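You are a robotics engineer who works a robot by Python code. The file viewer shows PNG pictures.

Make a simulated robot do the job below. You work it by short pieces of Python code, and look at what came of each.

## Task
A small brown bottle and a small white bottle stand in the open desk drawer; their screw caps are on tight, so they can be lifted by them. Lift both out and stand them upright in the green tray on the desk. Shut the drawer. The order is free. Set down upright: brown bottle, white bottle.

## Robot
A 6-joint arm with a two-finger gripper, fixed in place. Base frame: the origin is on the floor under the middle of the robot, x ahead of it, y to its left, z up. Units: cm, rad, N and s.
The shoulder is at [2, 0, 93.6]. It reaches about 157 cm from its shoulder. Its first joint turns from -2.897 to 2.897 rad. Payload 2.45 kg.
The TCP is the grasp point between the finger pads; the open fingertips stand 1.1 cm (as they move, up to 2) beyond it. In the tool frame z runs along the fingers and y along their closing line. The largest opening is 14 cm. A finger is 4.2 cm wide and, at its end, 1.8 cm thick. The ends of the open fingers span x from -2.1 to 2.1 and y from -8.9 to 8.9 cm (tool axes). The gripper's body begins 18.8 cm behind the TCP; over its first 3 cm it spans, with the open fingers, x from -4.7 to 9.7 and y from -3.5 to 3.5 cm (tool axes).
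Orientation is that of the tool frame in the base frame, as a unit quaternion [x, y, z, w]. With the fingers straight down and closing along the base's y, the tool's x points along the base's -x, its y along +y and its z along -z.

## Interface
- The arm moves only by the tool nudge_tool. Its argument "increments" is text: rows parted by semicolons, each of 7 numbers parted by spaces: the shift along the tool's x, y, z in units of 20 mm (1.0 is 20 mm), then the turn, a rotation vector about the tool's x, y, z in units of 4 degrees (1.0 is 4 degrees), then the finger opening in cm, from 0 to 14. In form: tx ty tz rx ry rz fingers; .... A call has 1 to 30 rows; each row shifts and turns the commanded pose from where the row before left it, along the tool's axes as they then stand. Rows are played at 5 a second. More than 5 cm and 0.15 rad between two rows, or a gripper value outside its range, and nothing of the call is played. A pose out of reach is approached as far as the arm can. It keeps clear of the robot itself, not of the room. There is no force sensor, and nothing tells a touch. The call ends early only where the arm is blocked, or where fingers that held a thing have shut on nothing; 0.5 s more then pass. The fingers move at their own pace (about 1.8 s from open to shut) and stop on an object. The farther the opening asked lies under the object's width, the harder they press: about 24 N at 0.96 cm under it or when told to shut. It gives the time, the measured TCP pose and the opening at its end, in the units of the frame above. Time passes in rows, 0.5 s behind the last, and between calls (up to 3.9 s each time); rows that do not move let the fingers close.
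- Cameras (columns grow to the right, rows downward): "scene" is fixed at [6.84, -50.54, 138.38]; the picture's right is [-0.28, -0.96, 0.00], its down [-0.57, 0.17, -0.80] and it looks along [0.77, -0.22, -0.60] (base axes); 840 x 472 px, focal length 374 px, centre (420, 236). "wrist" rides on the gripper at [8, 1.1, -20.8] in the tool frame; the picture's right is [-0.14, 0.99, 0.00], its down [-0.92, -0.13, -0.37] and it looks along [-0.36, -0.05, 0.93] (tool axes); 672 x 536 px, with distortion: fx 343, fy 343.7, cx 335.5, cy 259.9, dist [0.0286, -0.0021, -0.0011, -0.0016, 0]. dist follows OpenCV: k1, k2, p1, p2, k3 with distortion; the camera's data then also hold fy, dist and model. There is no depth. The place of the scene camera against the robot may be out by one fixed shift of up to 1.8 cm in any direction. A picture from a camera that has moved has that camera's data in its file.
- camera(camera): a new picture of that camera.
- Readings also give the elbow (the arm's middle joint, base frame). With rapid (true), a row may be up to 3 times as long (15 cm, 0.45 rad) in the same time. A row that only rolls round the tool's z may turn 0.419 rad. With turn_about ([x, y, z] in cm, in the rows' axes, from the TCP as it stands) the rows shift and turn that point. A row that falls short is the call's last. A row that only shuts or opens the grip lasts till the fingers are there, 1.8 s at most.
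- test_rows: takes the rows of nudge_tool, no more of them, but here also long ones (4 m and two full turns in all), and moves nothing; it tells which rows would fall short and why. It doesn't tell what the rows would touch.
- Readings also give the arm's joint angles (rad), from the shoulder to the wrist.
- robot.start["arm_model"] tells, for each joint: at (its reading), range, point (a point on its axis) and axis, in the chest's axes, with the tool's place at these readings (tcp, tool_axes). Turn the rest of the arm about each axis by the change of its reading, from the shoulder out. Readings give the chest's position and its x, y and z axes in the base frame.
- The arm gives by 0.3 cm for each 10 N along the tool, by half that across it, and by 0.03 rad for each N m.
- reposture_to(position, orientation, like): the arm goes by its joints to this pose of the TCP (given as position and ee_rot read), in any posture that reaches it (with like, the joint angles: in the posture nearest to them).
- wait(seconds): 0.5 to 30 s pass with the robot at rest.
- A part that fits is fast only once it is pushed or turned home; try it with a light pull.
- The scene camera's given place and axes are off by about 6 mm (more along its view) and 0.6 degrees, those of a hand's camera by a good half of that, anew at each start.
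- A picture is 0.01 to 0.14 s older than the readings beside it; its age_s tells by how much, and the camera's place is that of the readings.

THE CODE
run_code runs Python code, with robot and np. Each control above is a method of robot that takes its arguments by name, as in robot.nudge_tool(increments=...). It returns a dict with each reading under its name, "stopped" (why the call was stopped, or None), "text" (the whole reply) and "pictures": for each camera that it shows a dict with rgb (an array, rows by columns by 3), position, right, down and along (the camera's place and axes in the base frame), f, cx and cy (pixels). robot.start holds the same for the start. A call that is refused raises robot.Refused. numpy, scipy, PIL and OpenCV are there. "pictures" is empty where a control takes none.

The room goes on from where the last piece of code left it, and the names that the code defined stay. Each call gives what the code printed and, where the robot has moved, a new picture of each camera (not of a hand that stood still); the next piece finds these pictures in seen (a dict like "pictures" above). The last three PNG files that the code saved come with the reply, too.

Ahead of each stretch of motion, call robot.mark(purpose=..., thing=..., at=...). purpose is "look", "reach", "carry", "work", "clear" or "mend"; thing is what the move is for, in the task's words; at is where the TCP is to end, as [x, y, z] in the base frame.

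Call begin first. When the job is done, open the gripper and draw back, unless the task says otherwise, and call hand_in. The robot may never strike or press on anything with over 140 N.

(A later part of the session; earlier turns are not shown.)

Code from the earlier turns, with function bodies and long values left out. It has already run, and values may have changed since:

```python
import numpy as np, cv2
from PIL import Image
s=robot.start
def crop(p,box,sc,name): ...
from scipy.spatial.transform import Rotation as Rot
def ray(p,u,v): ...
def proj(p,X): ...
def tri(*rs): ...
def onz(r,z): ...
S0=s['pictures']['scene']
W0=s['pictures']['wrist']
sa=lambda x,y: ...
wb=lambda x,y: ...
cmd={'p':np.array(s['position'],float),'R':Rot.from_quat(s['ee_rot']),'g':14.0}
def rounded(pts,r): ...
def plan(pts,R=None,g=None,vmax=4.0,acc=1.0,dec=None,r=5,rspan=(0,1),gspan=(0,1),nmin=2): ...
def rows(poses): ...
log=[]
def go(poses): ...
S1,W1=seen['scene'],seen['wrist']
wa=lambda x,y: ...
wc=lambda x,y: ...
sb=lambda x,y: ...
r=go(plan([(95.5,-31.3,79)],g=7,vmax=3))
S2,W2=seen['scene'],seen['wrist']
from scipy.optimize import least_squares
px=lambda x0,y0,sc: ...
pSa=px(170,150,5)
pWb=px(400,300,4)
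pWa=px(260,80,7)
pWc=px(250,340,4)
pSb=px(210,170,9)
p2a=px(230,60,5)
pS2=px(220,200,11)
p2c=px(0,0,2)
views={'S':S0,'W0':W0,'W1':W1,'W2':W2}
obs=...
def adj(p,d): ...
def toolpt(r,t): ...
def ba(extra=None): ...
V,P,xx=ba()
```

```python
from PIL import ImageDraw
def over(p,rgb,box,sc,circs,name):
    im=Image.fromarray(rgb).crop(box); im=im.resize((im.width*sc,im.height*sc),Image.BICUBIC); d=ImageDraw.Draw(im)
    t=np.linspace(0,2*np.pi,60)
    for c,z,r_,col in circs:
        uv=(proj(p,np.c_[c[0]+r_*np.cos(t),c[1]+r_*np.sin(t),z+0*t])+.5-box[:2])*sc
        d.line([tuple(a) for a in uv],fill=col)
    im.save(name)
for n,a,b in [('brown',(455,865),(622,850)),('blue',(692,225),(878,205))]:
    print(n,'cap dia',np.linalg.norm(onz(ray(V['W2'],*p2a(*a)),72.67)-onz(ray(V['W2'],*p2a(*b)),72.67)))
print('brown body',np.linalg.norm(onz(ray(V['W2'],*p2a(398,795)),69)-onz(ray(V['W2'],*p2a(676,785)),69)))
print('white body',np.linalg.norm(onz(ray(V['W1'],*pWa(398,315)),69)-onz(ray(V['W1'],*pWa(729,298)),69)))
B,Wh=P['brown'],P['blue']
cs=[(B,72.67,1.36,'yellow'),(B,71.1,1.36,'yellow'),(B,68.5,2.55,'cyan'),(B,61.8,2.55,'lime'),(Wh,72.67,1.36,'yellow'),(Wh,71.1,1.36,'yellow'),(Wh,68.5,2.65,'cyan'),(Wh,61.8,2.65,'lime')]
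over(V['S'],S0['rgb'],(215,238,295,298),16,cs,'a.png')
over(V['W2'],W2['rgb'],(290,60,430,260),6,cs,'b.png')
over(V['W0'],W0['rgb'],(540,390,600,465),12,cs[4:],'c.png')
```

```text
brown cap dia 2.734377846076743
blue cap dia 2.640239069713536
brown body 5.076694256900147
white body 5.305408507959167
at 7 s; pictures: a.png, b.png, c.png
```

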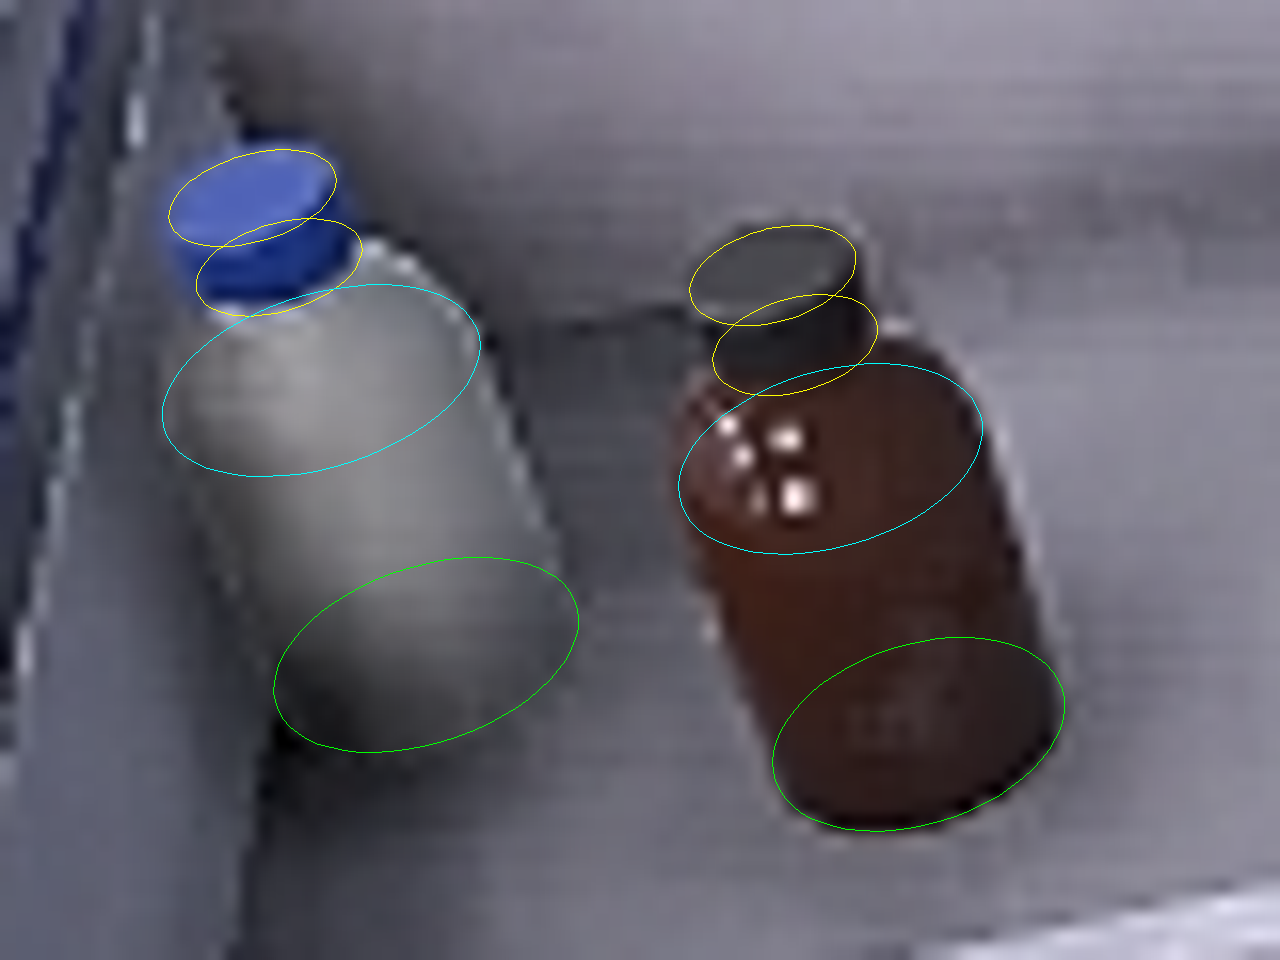

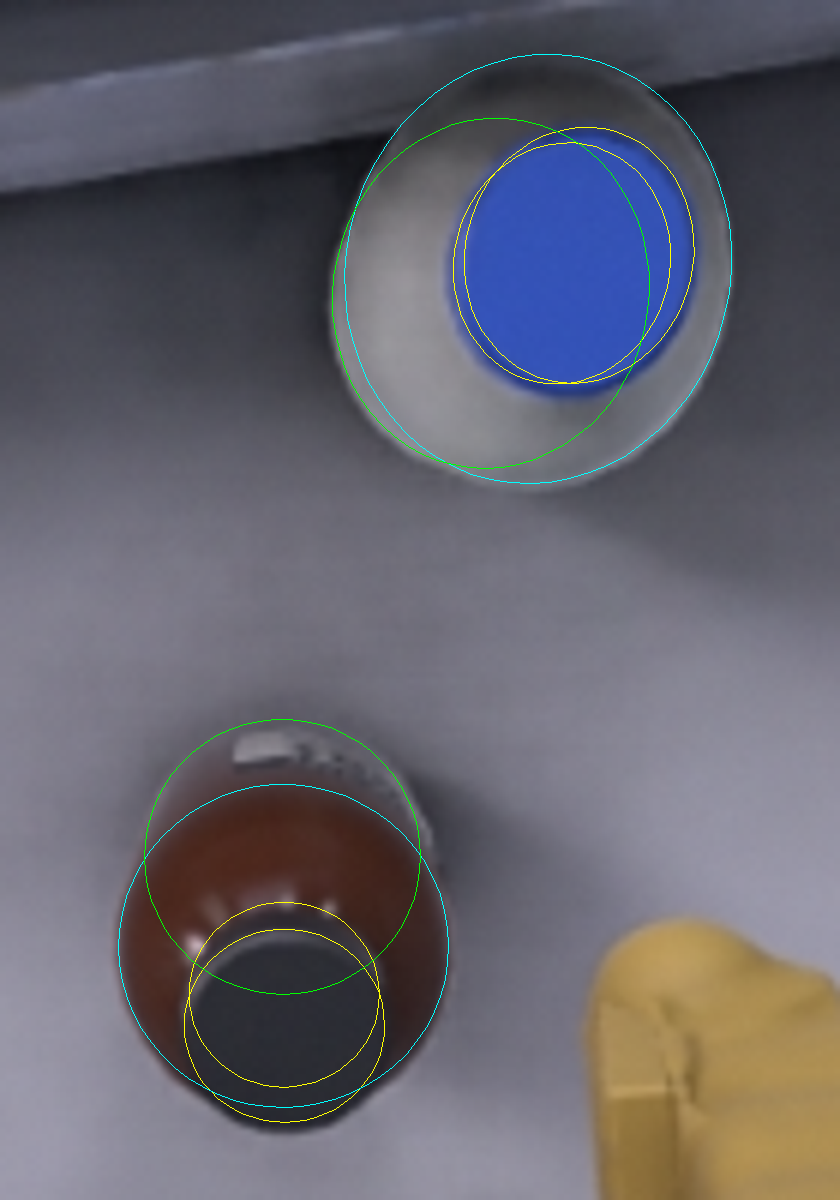

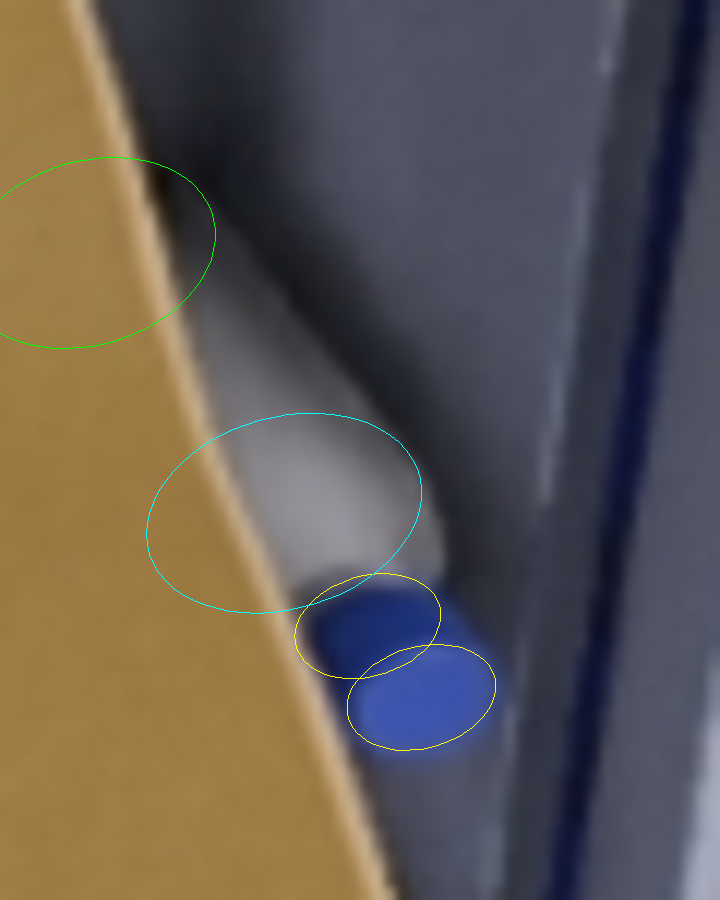

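```python
box=(550,210,630,290);sc=12
im=Image.fromarray(S0['rgb']).crop(box).resize((80*sc,80*sc),Image.BICUBIC);d=ImageDraw.Draw(im)
for z in (-3,-2,-1,0,1):
    uv=(proj(V['S'],[toolpt(s,[x,-7-.27*(z+1),z]) for x in (-1.6,1.6)])+.5-box[:2])*sc
    d.line([tuple(a) for a in uv],fill='red'); d.text(tuple(uv[0]-[20,5]),str(z),fill='red')
im.save('a.png')
crop(W0,(430,195,510,305),9,'b.png')
crop(S0,(410,240,490,320),12,'c.png')
```

```text
at 7 s; pictures: a.png, b.png, c.png
```

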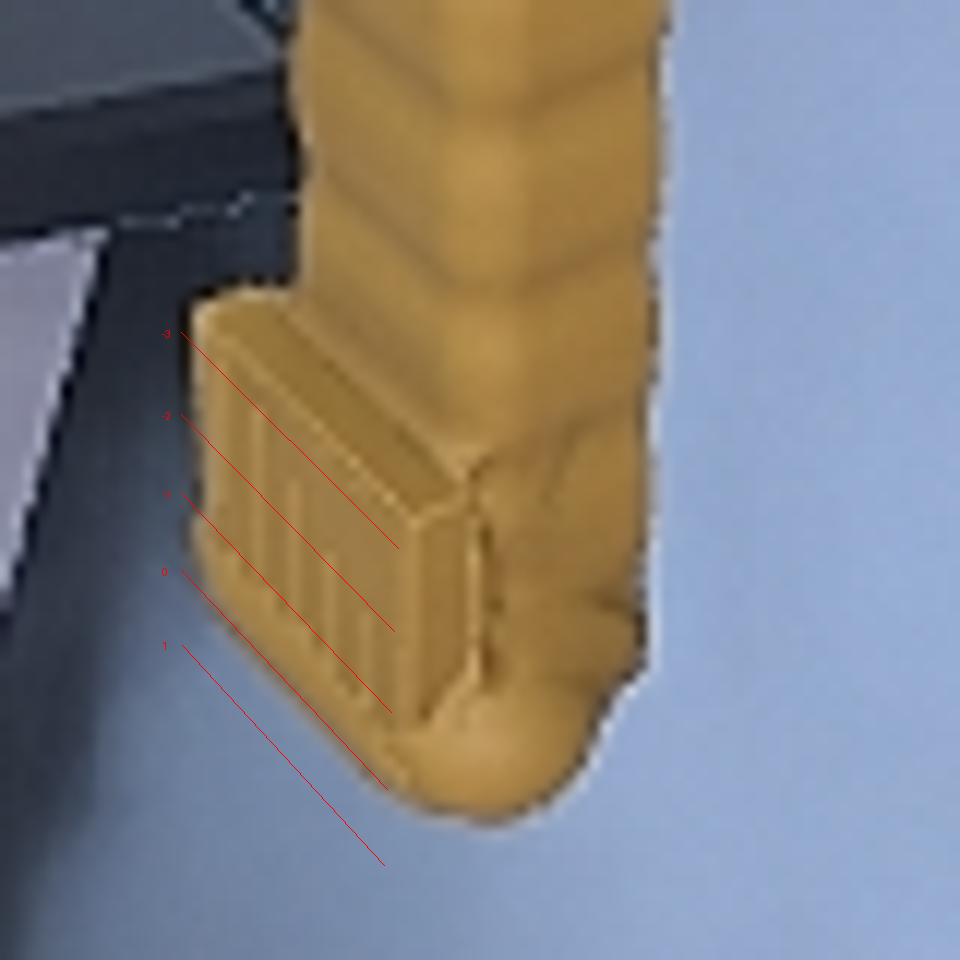

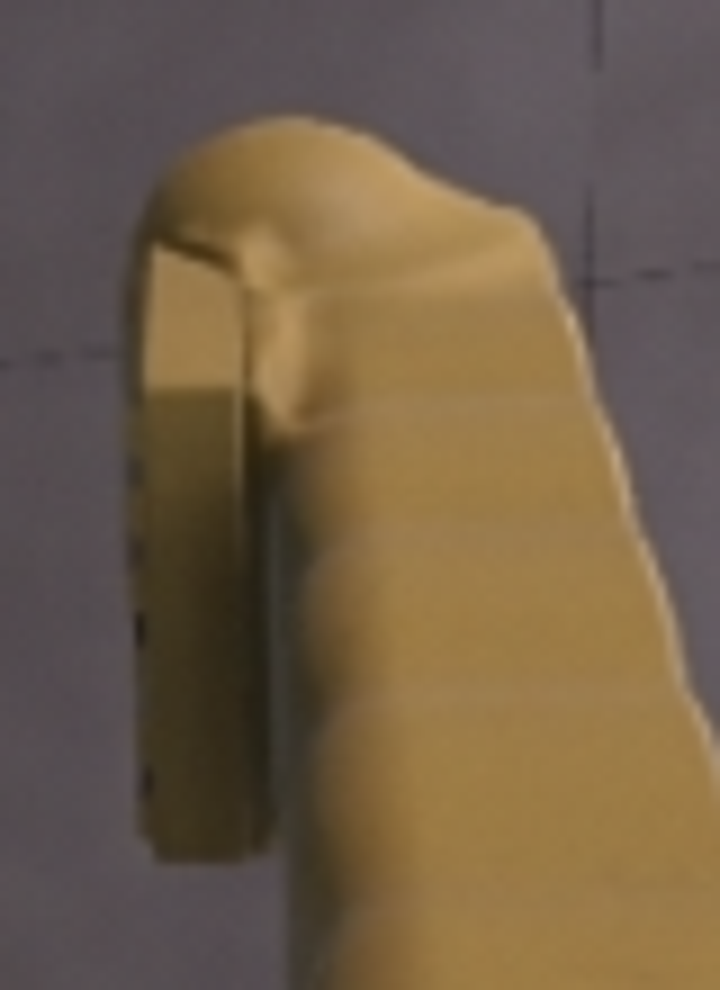

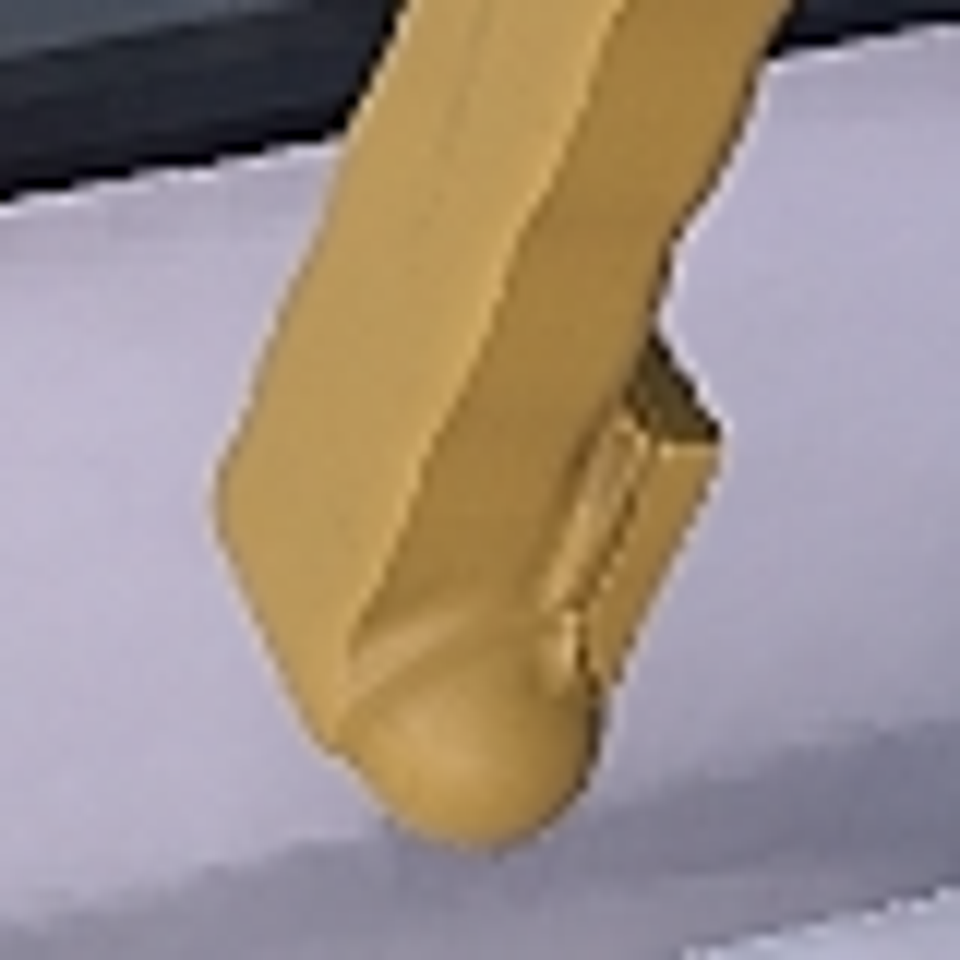

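```python
robot.mark(purpose="reach",thing="brown bottle",at=[95.8,-31.4,72.4])
pl=plan([(95.73,-31.33,72.27)],g=5,vmax=2,acc=.8,dec=.5)
pl.append((pl[-1][0],pl[-1][1],0.0))
r=go(pl)
```

```text
rows 8 stopped None 
 time: 9.2
position: [95.88, -31.32, 72.39]
ee_rot: [0.708, 0.706, -0.001, 0.0]
grip_width: 2.89
joint angles: [0.323, 0.826, 0.0, 1.477, 0.0, 0.84, 1.25]
elbow: [53.9, -17.2, 137.97]
joints allow a turn about the tool's z of: [1.745, -4.189]
chest position: [0.13, 0.03, 93.63]
chest axes: [[1.0, 0.0, -0.0001], [0.0, 1.0, 0.0], [0.0001, 0.0, 1.0]] 
 aim [ 95.73 -31.33  72.27] err [0.15 0.01 0.12] rot err deg [-0.08  0.08 -0.16]
at 9 s; pictures: scene, wrist
```

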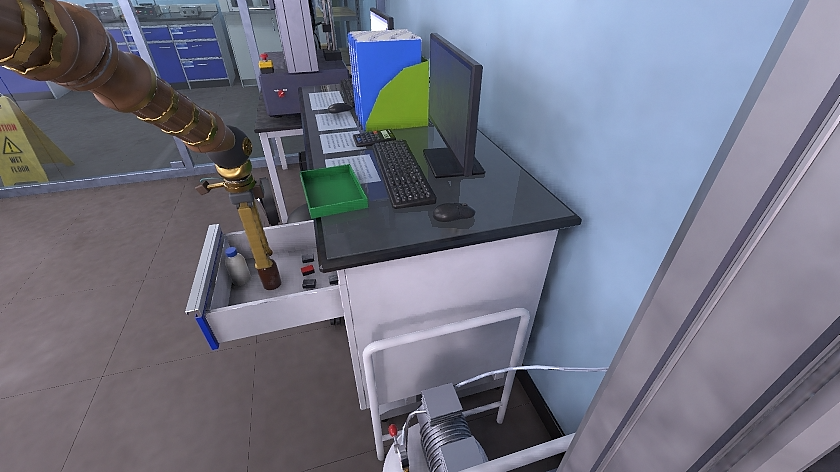

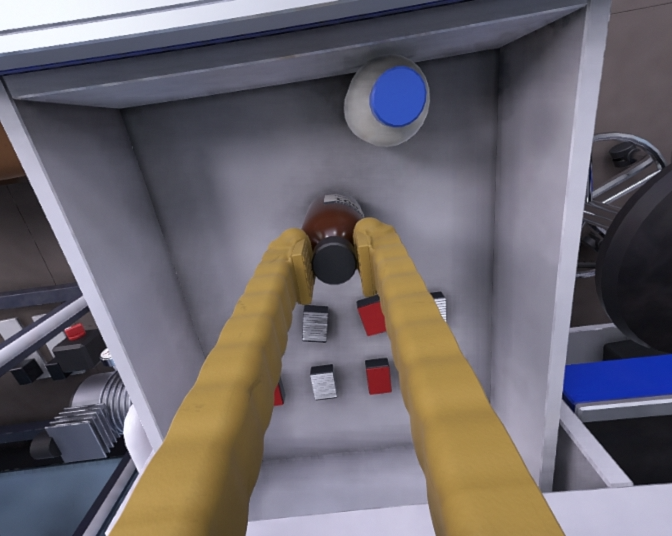

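```python
S3,W3=seen['scene'],seen['wrist']
crop(W3,(270,45,450,345),5,'a.png')
crop(S3,(220,215,300,300),12,'b.png')
print(W3['position'])
```

```text
[ 96.89 -23.27  93.17]
at 9 s; pictures: a.png, b.png
```

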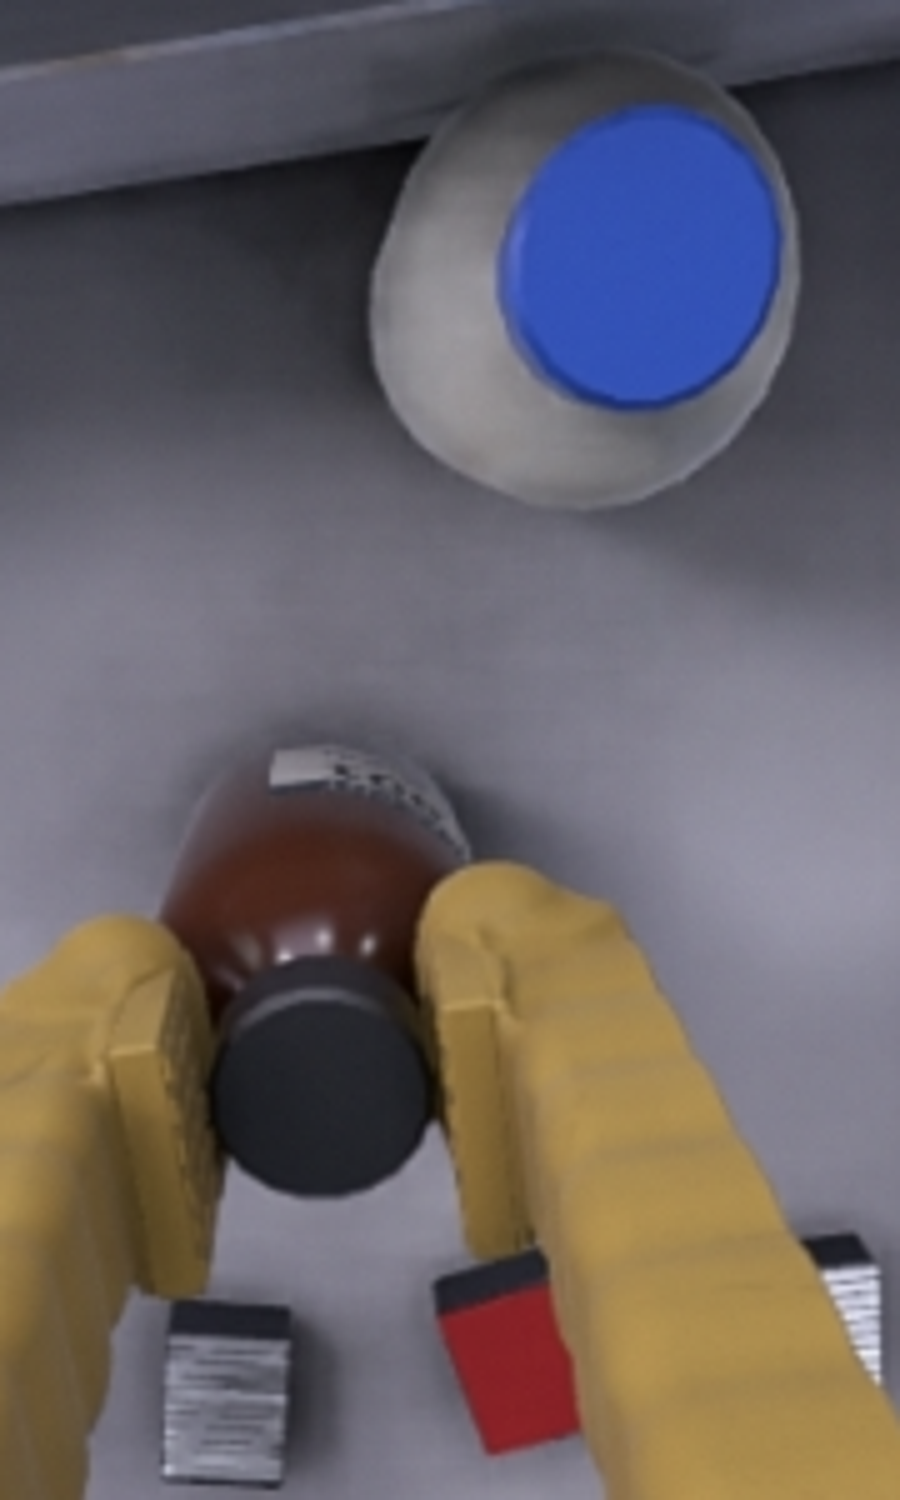

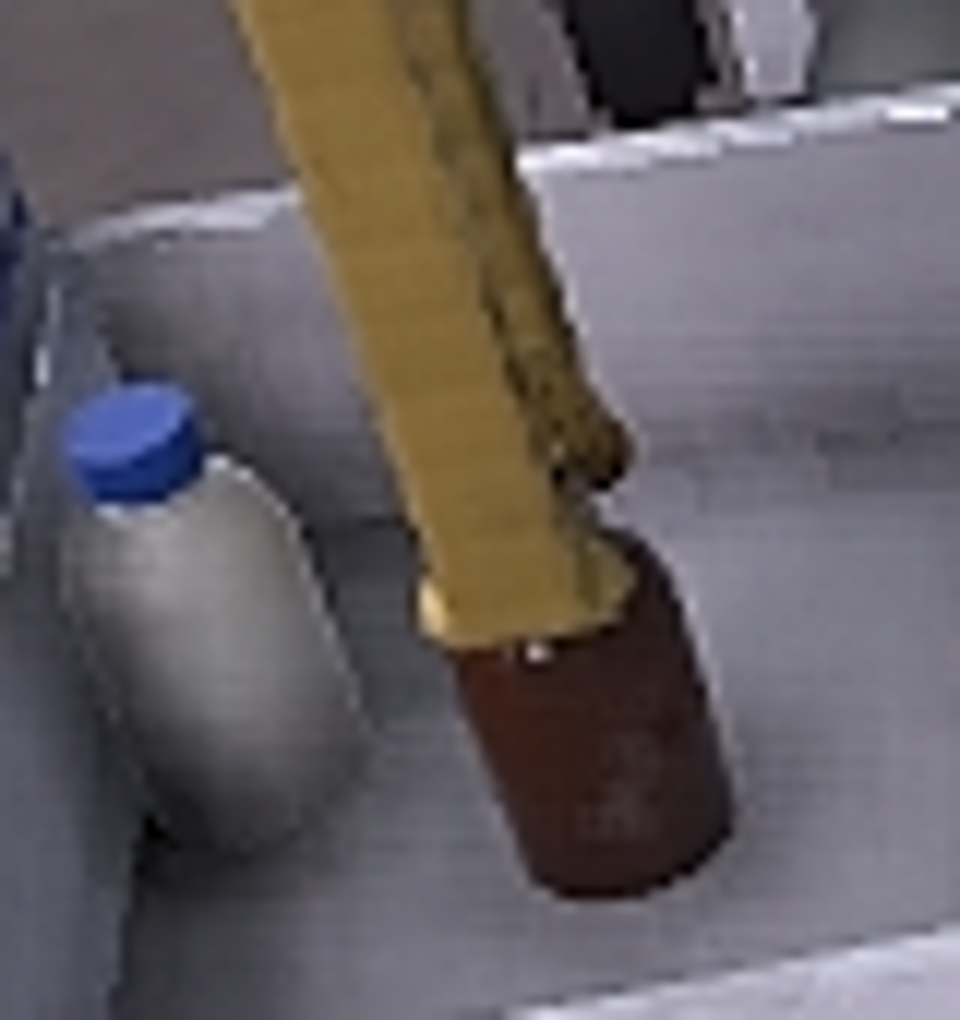

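```python
p3a=px(270,45,5)
views['W3']=W3
obs['blue']['W3']=p3a(648,255); obs['floorN']['W3']=(121.5,108.5); obs['floorF']['W3']=(497,48.5)
V,P,xx=ba()
robot.mark(purpose="carry",thing="brown bottle",at=[107.3,-53.2,96.0])
pl=plan([(95.73,-31.33,103),(107.3,-53.2,103),(107.3,-53.2,97.6)],vmax=3.2,acc=.6,dec=.5,r=[9,4])
print(len(pl))
r=go(pl)
```

```text
cost 14.803028739129806 S [-0.11 -0.22 -0.08  0.08  0.16 -0.1 ] W [0.07 0.   0.32 0.42 0.05 0.08] pad [ 1.6   2.17 -0.11]
blue [100.58 -22.5   72.66] [0.1  0.18 0.25] {'S': 0.2, 'W0': 0.2, 'W1': 0.6, 'W2': 0.2, 'W3': 0.2}
brown [ 95.8  -31.35  72.66] [0.08 0.16 0.26] {'S': 0.0, 'W1': 0.3, 'W2': 0.2}
hNO [ 77.22 -15.82  74.35] [0.14 0.2  0.22] {'S': 0.2, 'W0': 0.5, 'W1': 0.5, 'W2': 0.2}
hNI [ 77.14 -18.51  74.27] [0.13 0.2  0.22] {'S': 0.6, 'W0': 0.1, 'W1': 0.6, 'W2': 0.4}
hFO [112.88 -15.73  74.35] [0.16 0.21 0.22] {'S': 0.2, 'W0': 0.3, 'W1': 0.1}
hFI [112.92 -18.43  74.27] [0.16 0.2  0.22] {'S': 0.4, 'W0': 0.5, 'W1': 0.3}
tNLt [ 91.18 -46.15  87.99] [0.09 0.15 0.22] {'S': 0.3, 'W1': 0.2}
tNLb [ 91.12 -46.13  85.1 ] [0.08 0.15 0.22] {'S': 0.3, 'W1': 0.3, 'W2': 0.1}
tFLt [113.01 -44.52  87.99] [0.14 0.17 0.22] {'S': 0.2, 'W1': 0.1}
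tFLb [113.01 -44.51  85.1 ] [0.14 0.17 0.22] {'W1': 0.2, 'W2': 0.1}
tNRt [ 92.15 -61.02  87.99] [0.23 0.13 0.23] {'S': 1.0, 'W0': 0.3}
tNRb [ 92.17 -61.    85.11] [0.22 0.13 0.23] {'S': 0.3, 'W0': 0.3}
red [ 98.36 -41.57  63.06] [0.1  0.17 0.3 ] {'S': 0.2, 'W1': 0.2, 'W2': 0.1}
floorN [ 79.56 -19.82  61.1 ] [0.28 0.2  0.56] {'W1': 0.5, 'W2': 0.4, 'W3': 0.1}
floorF [110.6  -19.75  61.1 ] [0.22 0.2  0.56] {'W1': 0.2, 'W2': 1.0, 'W3': 0.4}
wallN [ 78.45 -18.75  71.36] [0.13 0.2  0.23] {'S': 1.1, 'W0': 0.6, 'W1': 0.6, 'W2': 0.4}
23
rows 23 stopped None 
 time: 14.3
position: [107.37, -53.24, 97.77]
ee_rot: [0.707, 0.707, -0.001, 0.0]
grip_width: 2.89
joint angles: [0.468, 1.047, 0.0, 0.517, 0.0, 1.58, 1.103]
elbow: [58.16, -28.29, 124.5]
joints allow a turn about the tool's z of: [1.745, -4.014]
chest position: [0.13, 0.02, 93.63]
chest axes: [[1.0, 0.0, -0.0002], [0.0, 1.0, 0.0001], [0.0002, -0.0001, 1.0]] 
 aim [107.3 -53.2  97.6] err [ 0.07 -0.04  0.17] rot err deg [-0.08  0.08  0.  ]
at 14 s; pictures: scene, wrist
```

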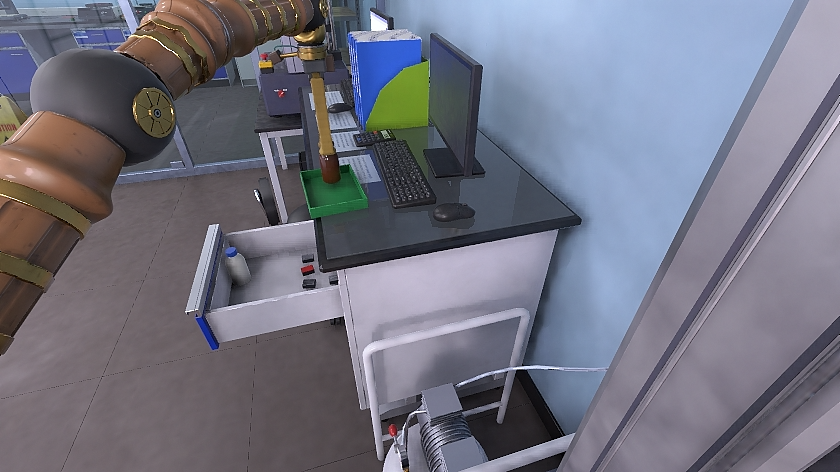

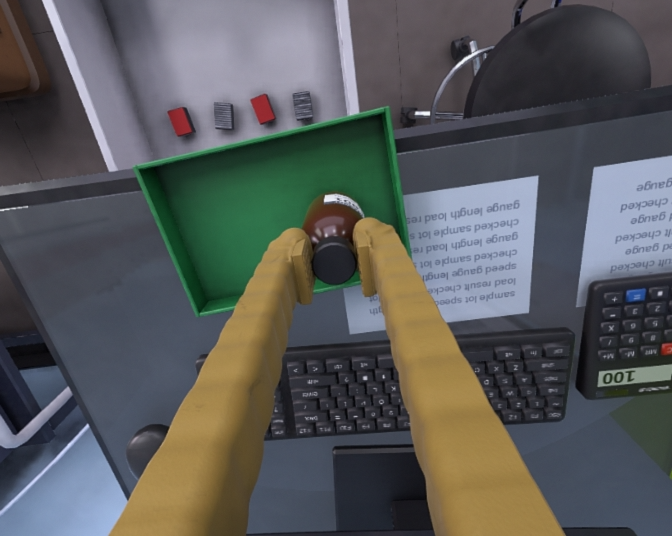

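```python
S4,W4=seen['scene'],seen['wrist']
crop(W4,(120,90,430,330),4,'a.png')
c=np.array(r['position']); 
over(V['S'],S4['rgb'],(295,140,375,225),13,[(c,c[2]-10.65,2.55,'yellow'),(c,85.4,2.55,'cyan')],'b.png')
crop(S4,(295,140,375,225),13,'c.png')
print(W4['position'])
```

```text
[108.34 -45.25 118.38]
at 14 s; pictures: a.png, b.png, c.png
```

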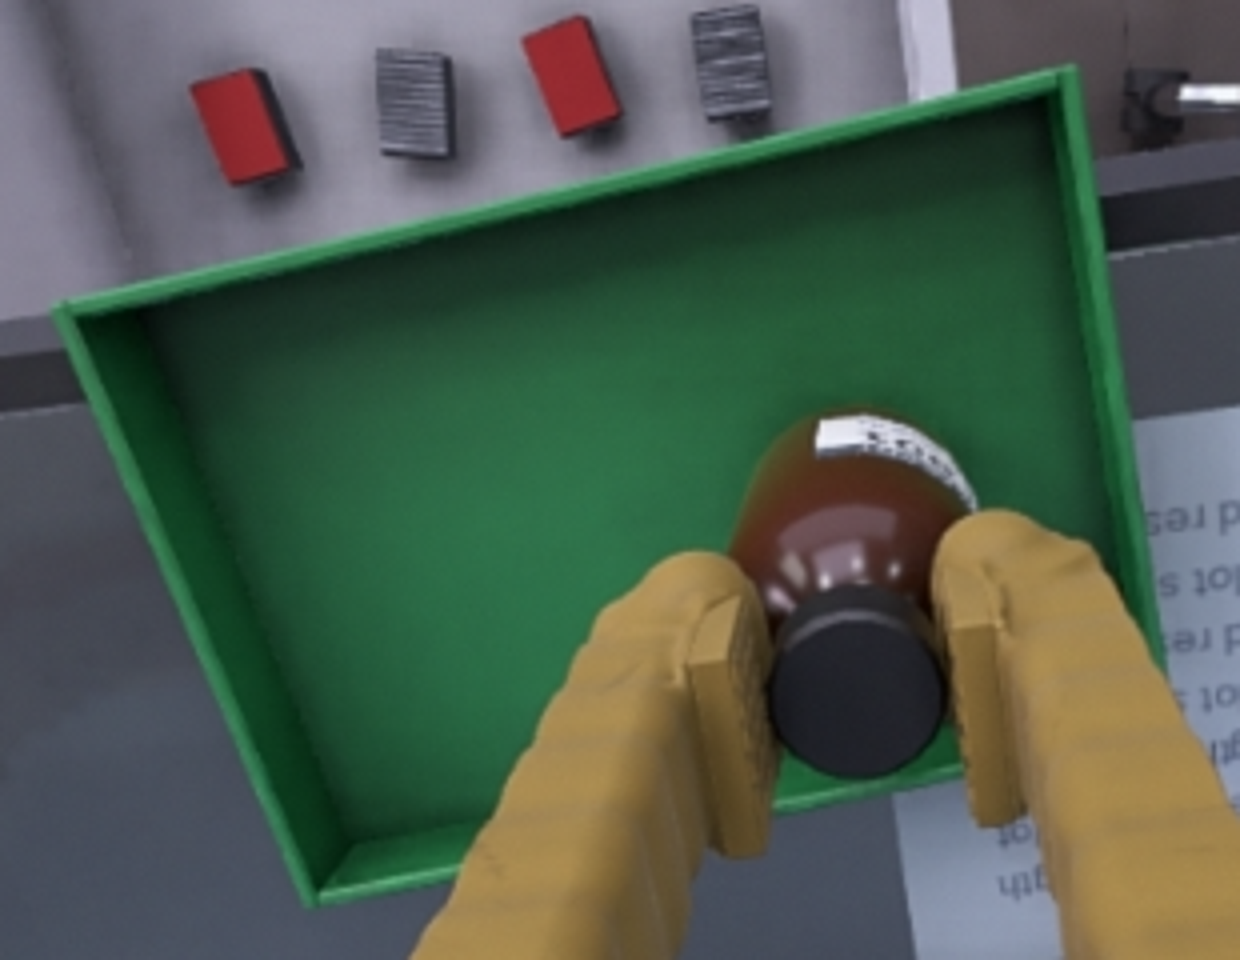

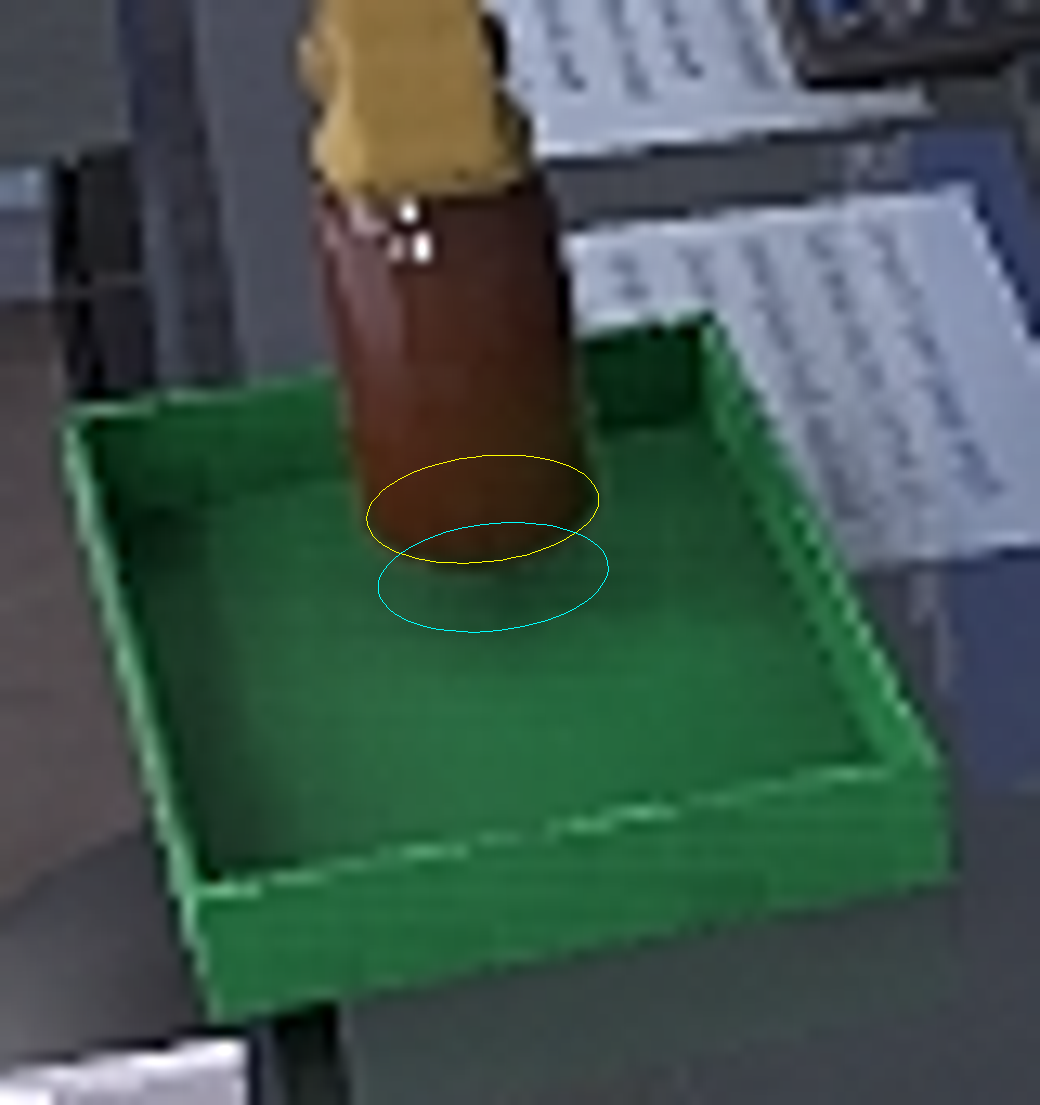

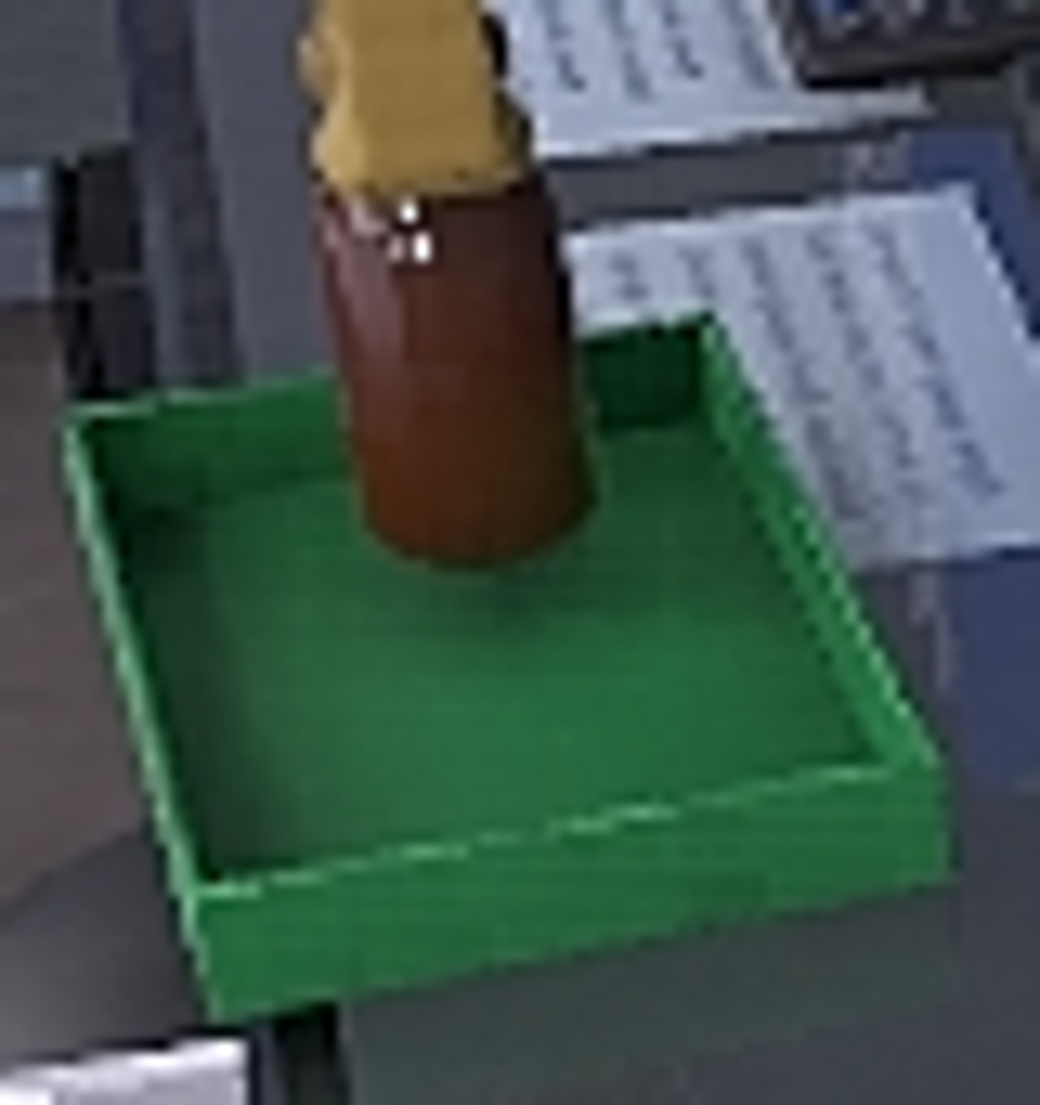

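```python
p4=px(120,90,4); pS4=px(295,140,13)
views['W4']=W4
obs['tNLt']['W4']=p4(52,304); obs['tFLt']['W4']=p4(1077,63); obs['tNRt']['W4']=p4(305,909); obs['red']['W4']=p4(569,76)
obs['tNRfloor']={'W1':pWc(272,678),'W4':p4(350,843)}
V,P,xx=ba()
for z in (85.1,85.4,85.7): print(z,onz(ray(V['W1'],*pWc(272,678)),z),onz(ray(V['W4'],*p4(350,843)),z),onz(ray(V['S'],*pS4(702,418)),z))
print('inner top NR',onz(ray(V['W4'],*p4(319,893)),P['tNRt'][2]),'FR',onz(ray(V['S'],*pS4(700,318)),P['tNRt'][2]))
```

```text
cost 16.235581271401777 S [-0.17 -0.26  0.02  0.07  0.18 -0.1 ] W [0.1  0.03 0.35 0.42 0.02 0.11] pad [ 1.59  2.24 -0.13]
blue [100.57 -22.55  72.67] [0.09 0.16 0.25] {'S': 0.1, 'W0': 0.2, 'W1': 0.6, 'W2': 0.2, 'W3': 0.2}
brown [ 95.79 -31.39  72.67] [0.08 0.15 0.26] {'S': 0.0, 'W1': 0.3, 'W2': 0.2}
hNO [ 77.25 -15.86  74.36] [0.12 0.17 0.22] {'S': 0.2, 'W0': 0.6, 'W1': 0.5, 'W2': 0.2}
hNI [ 77.16 -18.55  74.28] [0.12 0.17 0.22] {'S': 0.5, 'W0': 0.1, 'W1': 0.6, 'W2': 0.4}
hFO [112.85 -15.8   74.36] [0.13 0.18 0.22] {'S': 0.2, 'W0': 0.2, 'W1': 0.2}
hFI [112.89 -18.5   74.28] [0.13 0.18 0.22] {'S': 0.4, 'W0': 0.5, 'W1': 0.4}
tNLt [ 91.2  -46.18  87.97] [0.08 0.13 0.22] {'S': 0.4, 'W1': 0.2, 'W4': 0.4}
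tNLb [ 91.11 -46.15  85.09] [0.07 0.14 0.22] {'S': 0.3, 'W1': 0.4, 'W2': 0.1}
tFLt [112.96 -44.51  87.97] [0.1  0.14 0.22] {'S': 0.3, 'W1': 0.1, 'W4': 0.3}
tFLb [112.96 -44.52  85.09] [0.1  0.15 0.22] {'W1': 0.2, 'W2': 0.1}
tNRt [ 92.23 -61.02  87.95] [0.11 0.12 0.22] {'S': 1.0, 'W0': 0.2, 'W4': 0.1}
tNRb [ 92.24 -61.01  85.09] [0.14 0.13 0.22] {'S': 0.3, 'W0': 0.3}
red [ 98.32 -41.6   63.09] [0.09 0.15 0.27] {'S': 0.2, 'W1': 0.2, 'W2': 0.2, 'W4': 0.3}
floorN [ 79.58 -19.86  61.14] [0.26 0.17 0.55] {'W1': 0.5, 'W2': 0.4, 'W3': 0.1}
floorF [110.57 -19.82  61.14] [0.2  0.17 0.54] {'W1': 0.2, 'W2': 1.0, 'W3': 0.4}
wallN [ 78.47 -18.79  71.37] [0.12 0.17 0.23] {'S': 1.1, 'W0': 0.6, 'W1': 0.6, 'W2': 0.4}
tNRfloor [ 92.64 -60.57  85.36] [0.12 0.19 0.27] {'W1': 0.5, 'W4': 0.5}
85.1 [ 92.61 -60.94  85.1 ] [ 92.46 -60.71  85.1 ] [114.45 -58.84  85.1 ]
85.4 [ 92.7  -60.49  85.4 ] [ 92.6  -60.57  85.4 ] [113.85 -58.8   85.4 ]
85.7 [ 92.79 -60.04  85.7 ] [ 92.75 -60.43  85.7 ] [113.25 -58.75  85.7 ]
inner top NR [ 92.71 -60.63  87.95] FR [113.87 -59.03  87.95]
at 14 s; pictures: none, as the robot has not moved
```

```python
r=go(plan([(107.3,-53.2,95.85)],vmax=.6,acc=.5,dec=.25))
w=robot.camera(camera='wrist')['pictures']['wrist']; sc_=robot.camera(camera='scene')['pictures']['scene']
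crop(np.hstack([W4['rgb'][170:320,270:400],w['rgb'][170:320,270:400]]),(0,0,260,150),5,'a.png')
over(V['S'],sc_['rgb'],(295,140,375,225),11,[(c,85.4,2.55,'cyan')],'b.png'); print(w['position'])
```

```text
rows 5 stopped None 
 time: 15.5
position: [107.34, -53.23, 96.21]
ee_rot: [0.707, 0.707, -0.001, 0.0]
grip_width: 2.89
joint angles: [0.468, 1.042, 0.0, 0.553, 0.0, 1.546, 1.103]
elbow: [58.22, -28.48, 124.89]
joints allow a turn about the tool's z of: [1.92, -4.014]
chest position: [0.13, 0.02, 93.63]
chest axes: [[1.0, 0.0, -0.0001], [0.0, 1.0, 0.0], [0.0001, 0.0, 1.0]] 
 aim [107.3  -53.2   95.85] err [ 0.04 -0.03  0.36] rot err deg [-0.08  0.08  0.  ]
[108.31 -45.28 116.92]
at 16 s; pictures: scene, wrist, a.png, b.png
```

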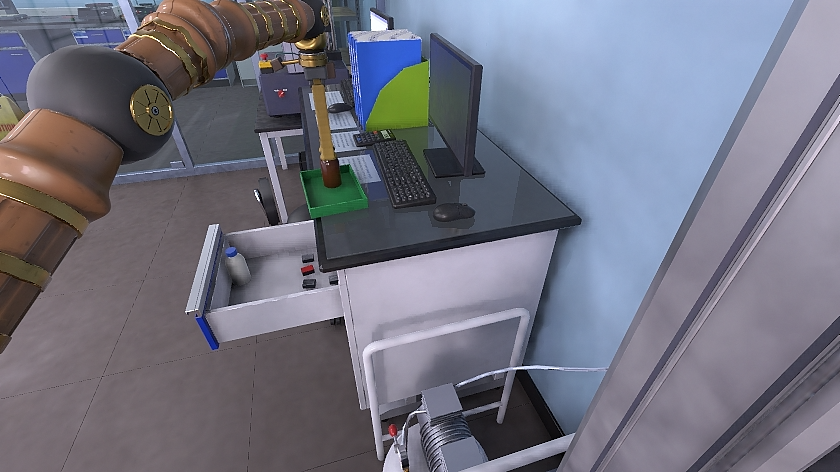

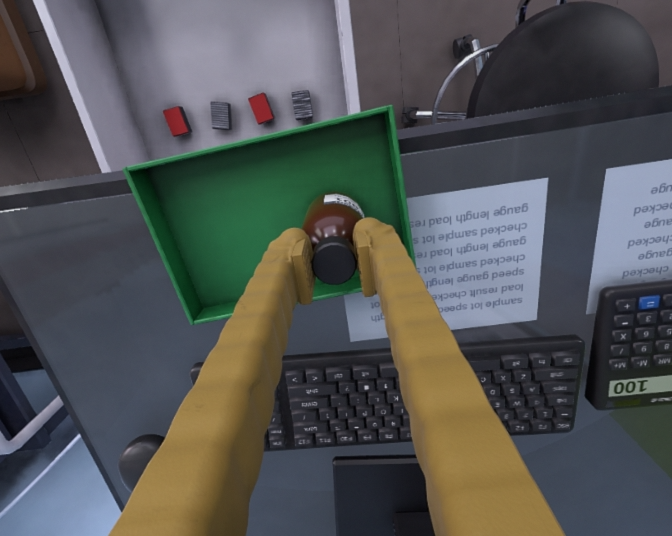

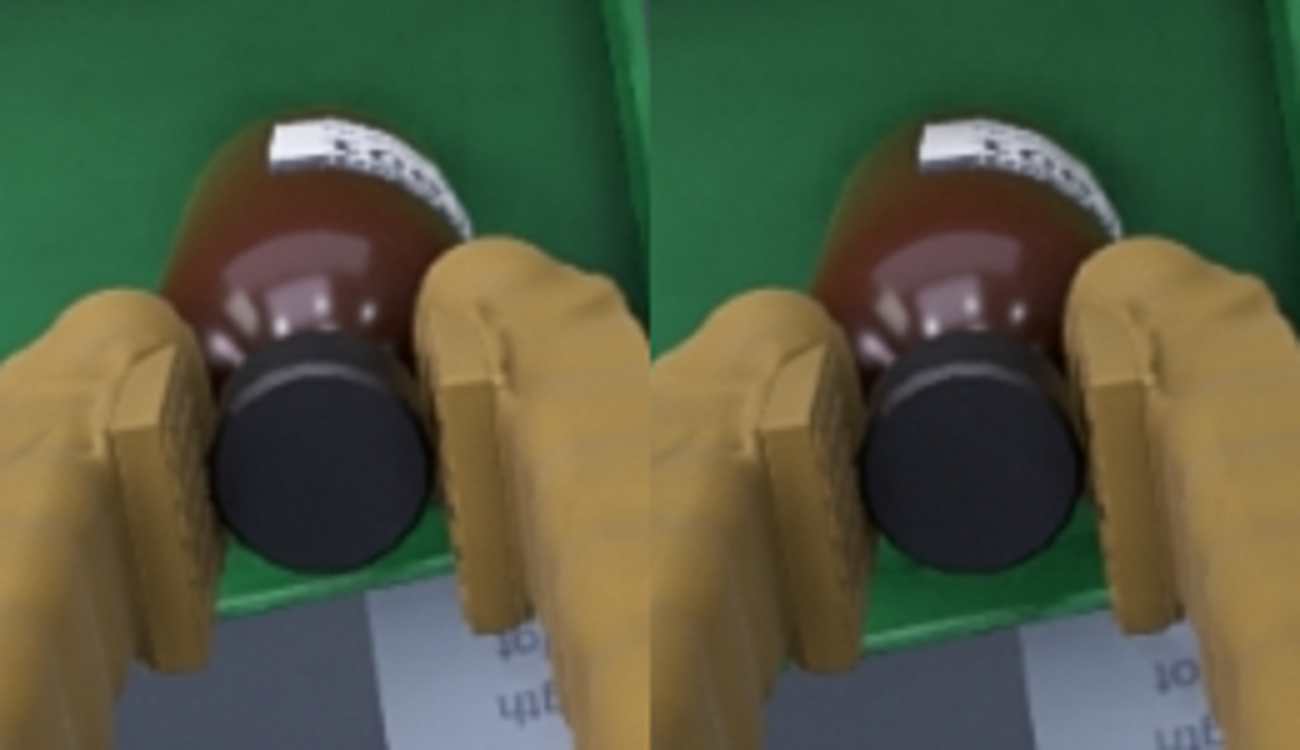

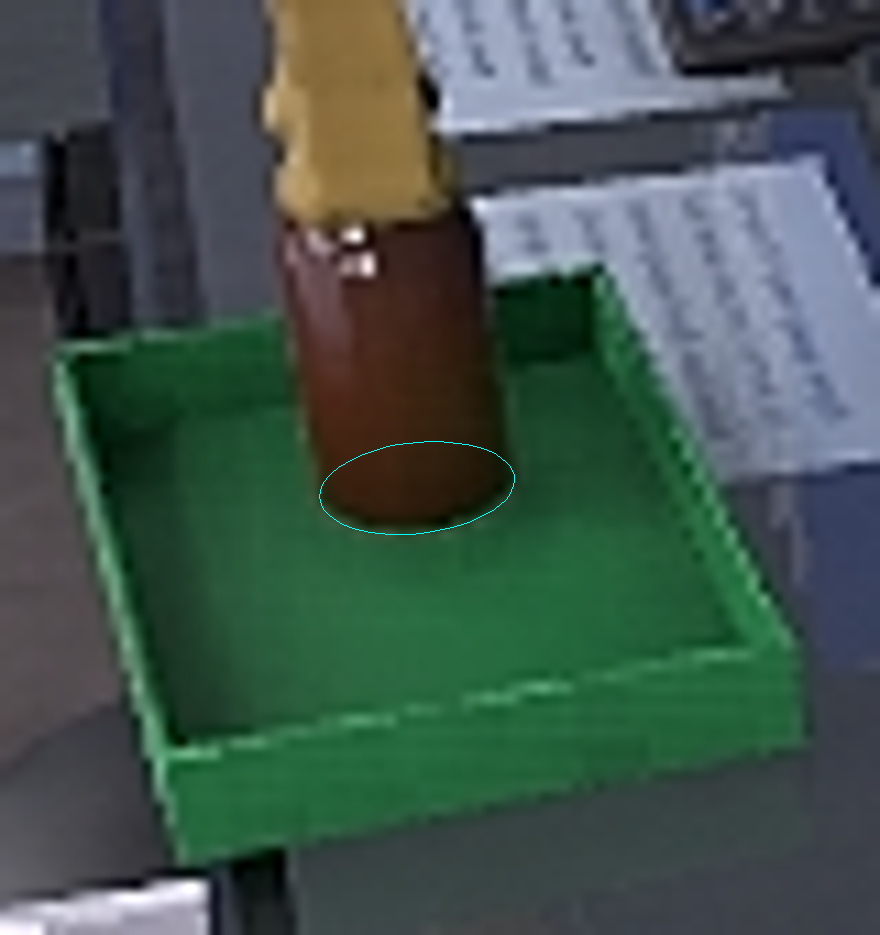

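```python
robot.mark(purpose="clear",thing="brown bottle",at=[107.3,-53.2,96.0])
r=go([(cmd['p'],cmd['R'],7.0)])
assert r['grip_width']>6
robot.mark(purpose="reach",thing="white bottle",at=[100.55,-22.55,72.55])
r=go(plan([(107.3,-53.2,102),(100.5,-22.55,94),(100.5,-22.55,78.5)],vmax=4,acc=.8,dec=.8,r=[3.5,11]))
```

```text
rows 1 stopped None 
 time: 16.7
position: [107.27, -53.29, 95.96]
ee_rot: [0.708, 0.706, -0.001, 0.0]
grip_width: 7.02
joint angles: [0.468, 1.042, 0.0, 0.557, 0.0, 1.543, 1.103]
elbow: [58.22, -28.48, 124.89]
joints allow a turn about the tool's z of: [1.92, -4.014]
chest position: [0.13, 0.02, 93.63]
chest axes: [[1.0, 0.0, -0.0002], [0.0, 1.0, 0.0001], [0.0002, -0.0001, 1.0]] 
 aim [107.3  -53.2   95.85] err [-0.03 -0.09  0.11] rot err deg [-0.08  0.08 -0.16]
rows 17 stopped None 
 time: 20.6
position: [100.44, -22.52, 78.61]
ee_rot: [0.707, 0.707, -0.001, -0.001]
grip_width: 7.02
joint angles: [0.225, 0.803, 0.0, 1.391, 0.0, 0.949, 1.347]
elbow: [54.23, -11.75, 138.83]
joints allow a turn about the tool's z of: [1.571, -4.363]
chest position: [0.13, 0.03, 93.63]
chest axes: [[1.0, 0.0, -0.0002], [0.0, 1.0, 0.0], [0.0002, 0.0, 1.0]] 
 aim [100.5  -22.55  78.5 ] err [-0.06  0.03  0.11] rot err deg [0.   0.16 0.  ]
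at 21 s; pictures: scene, wrist
```

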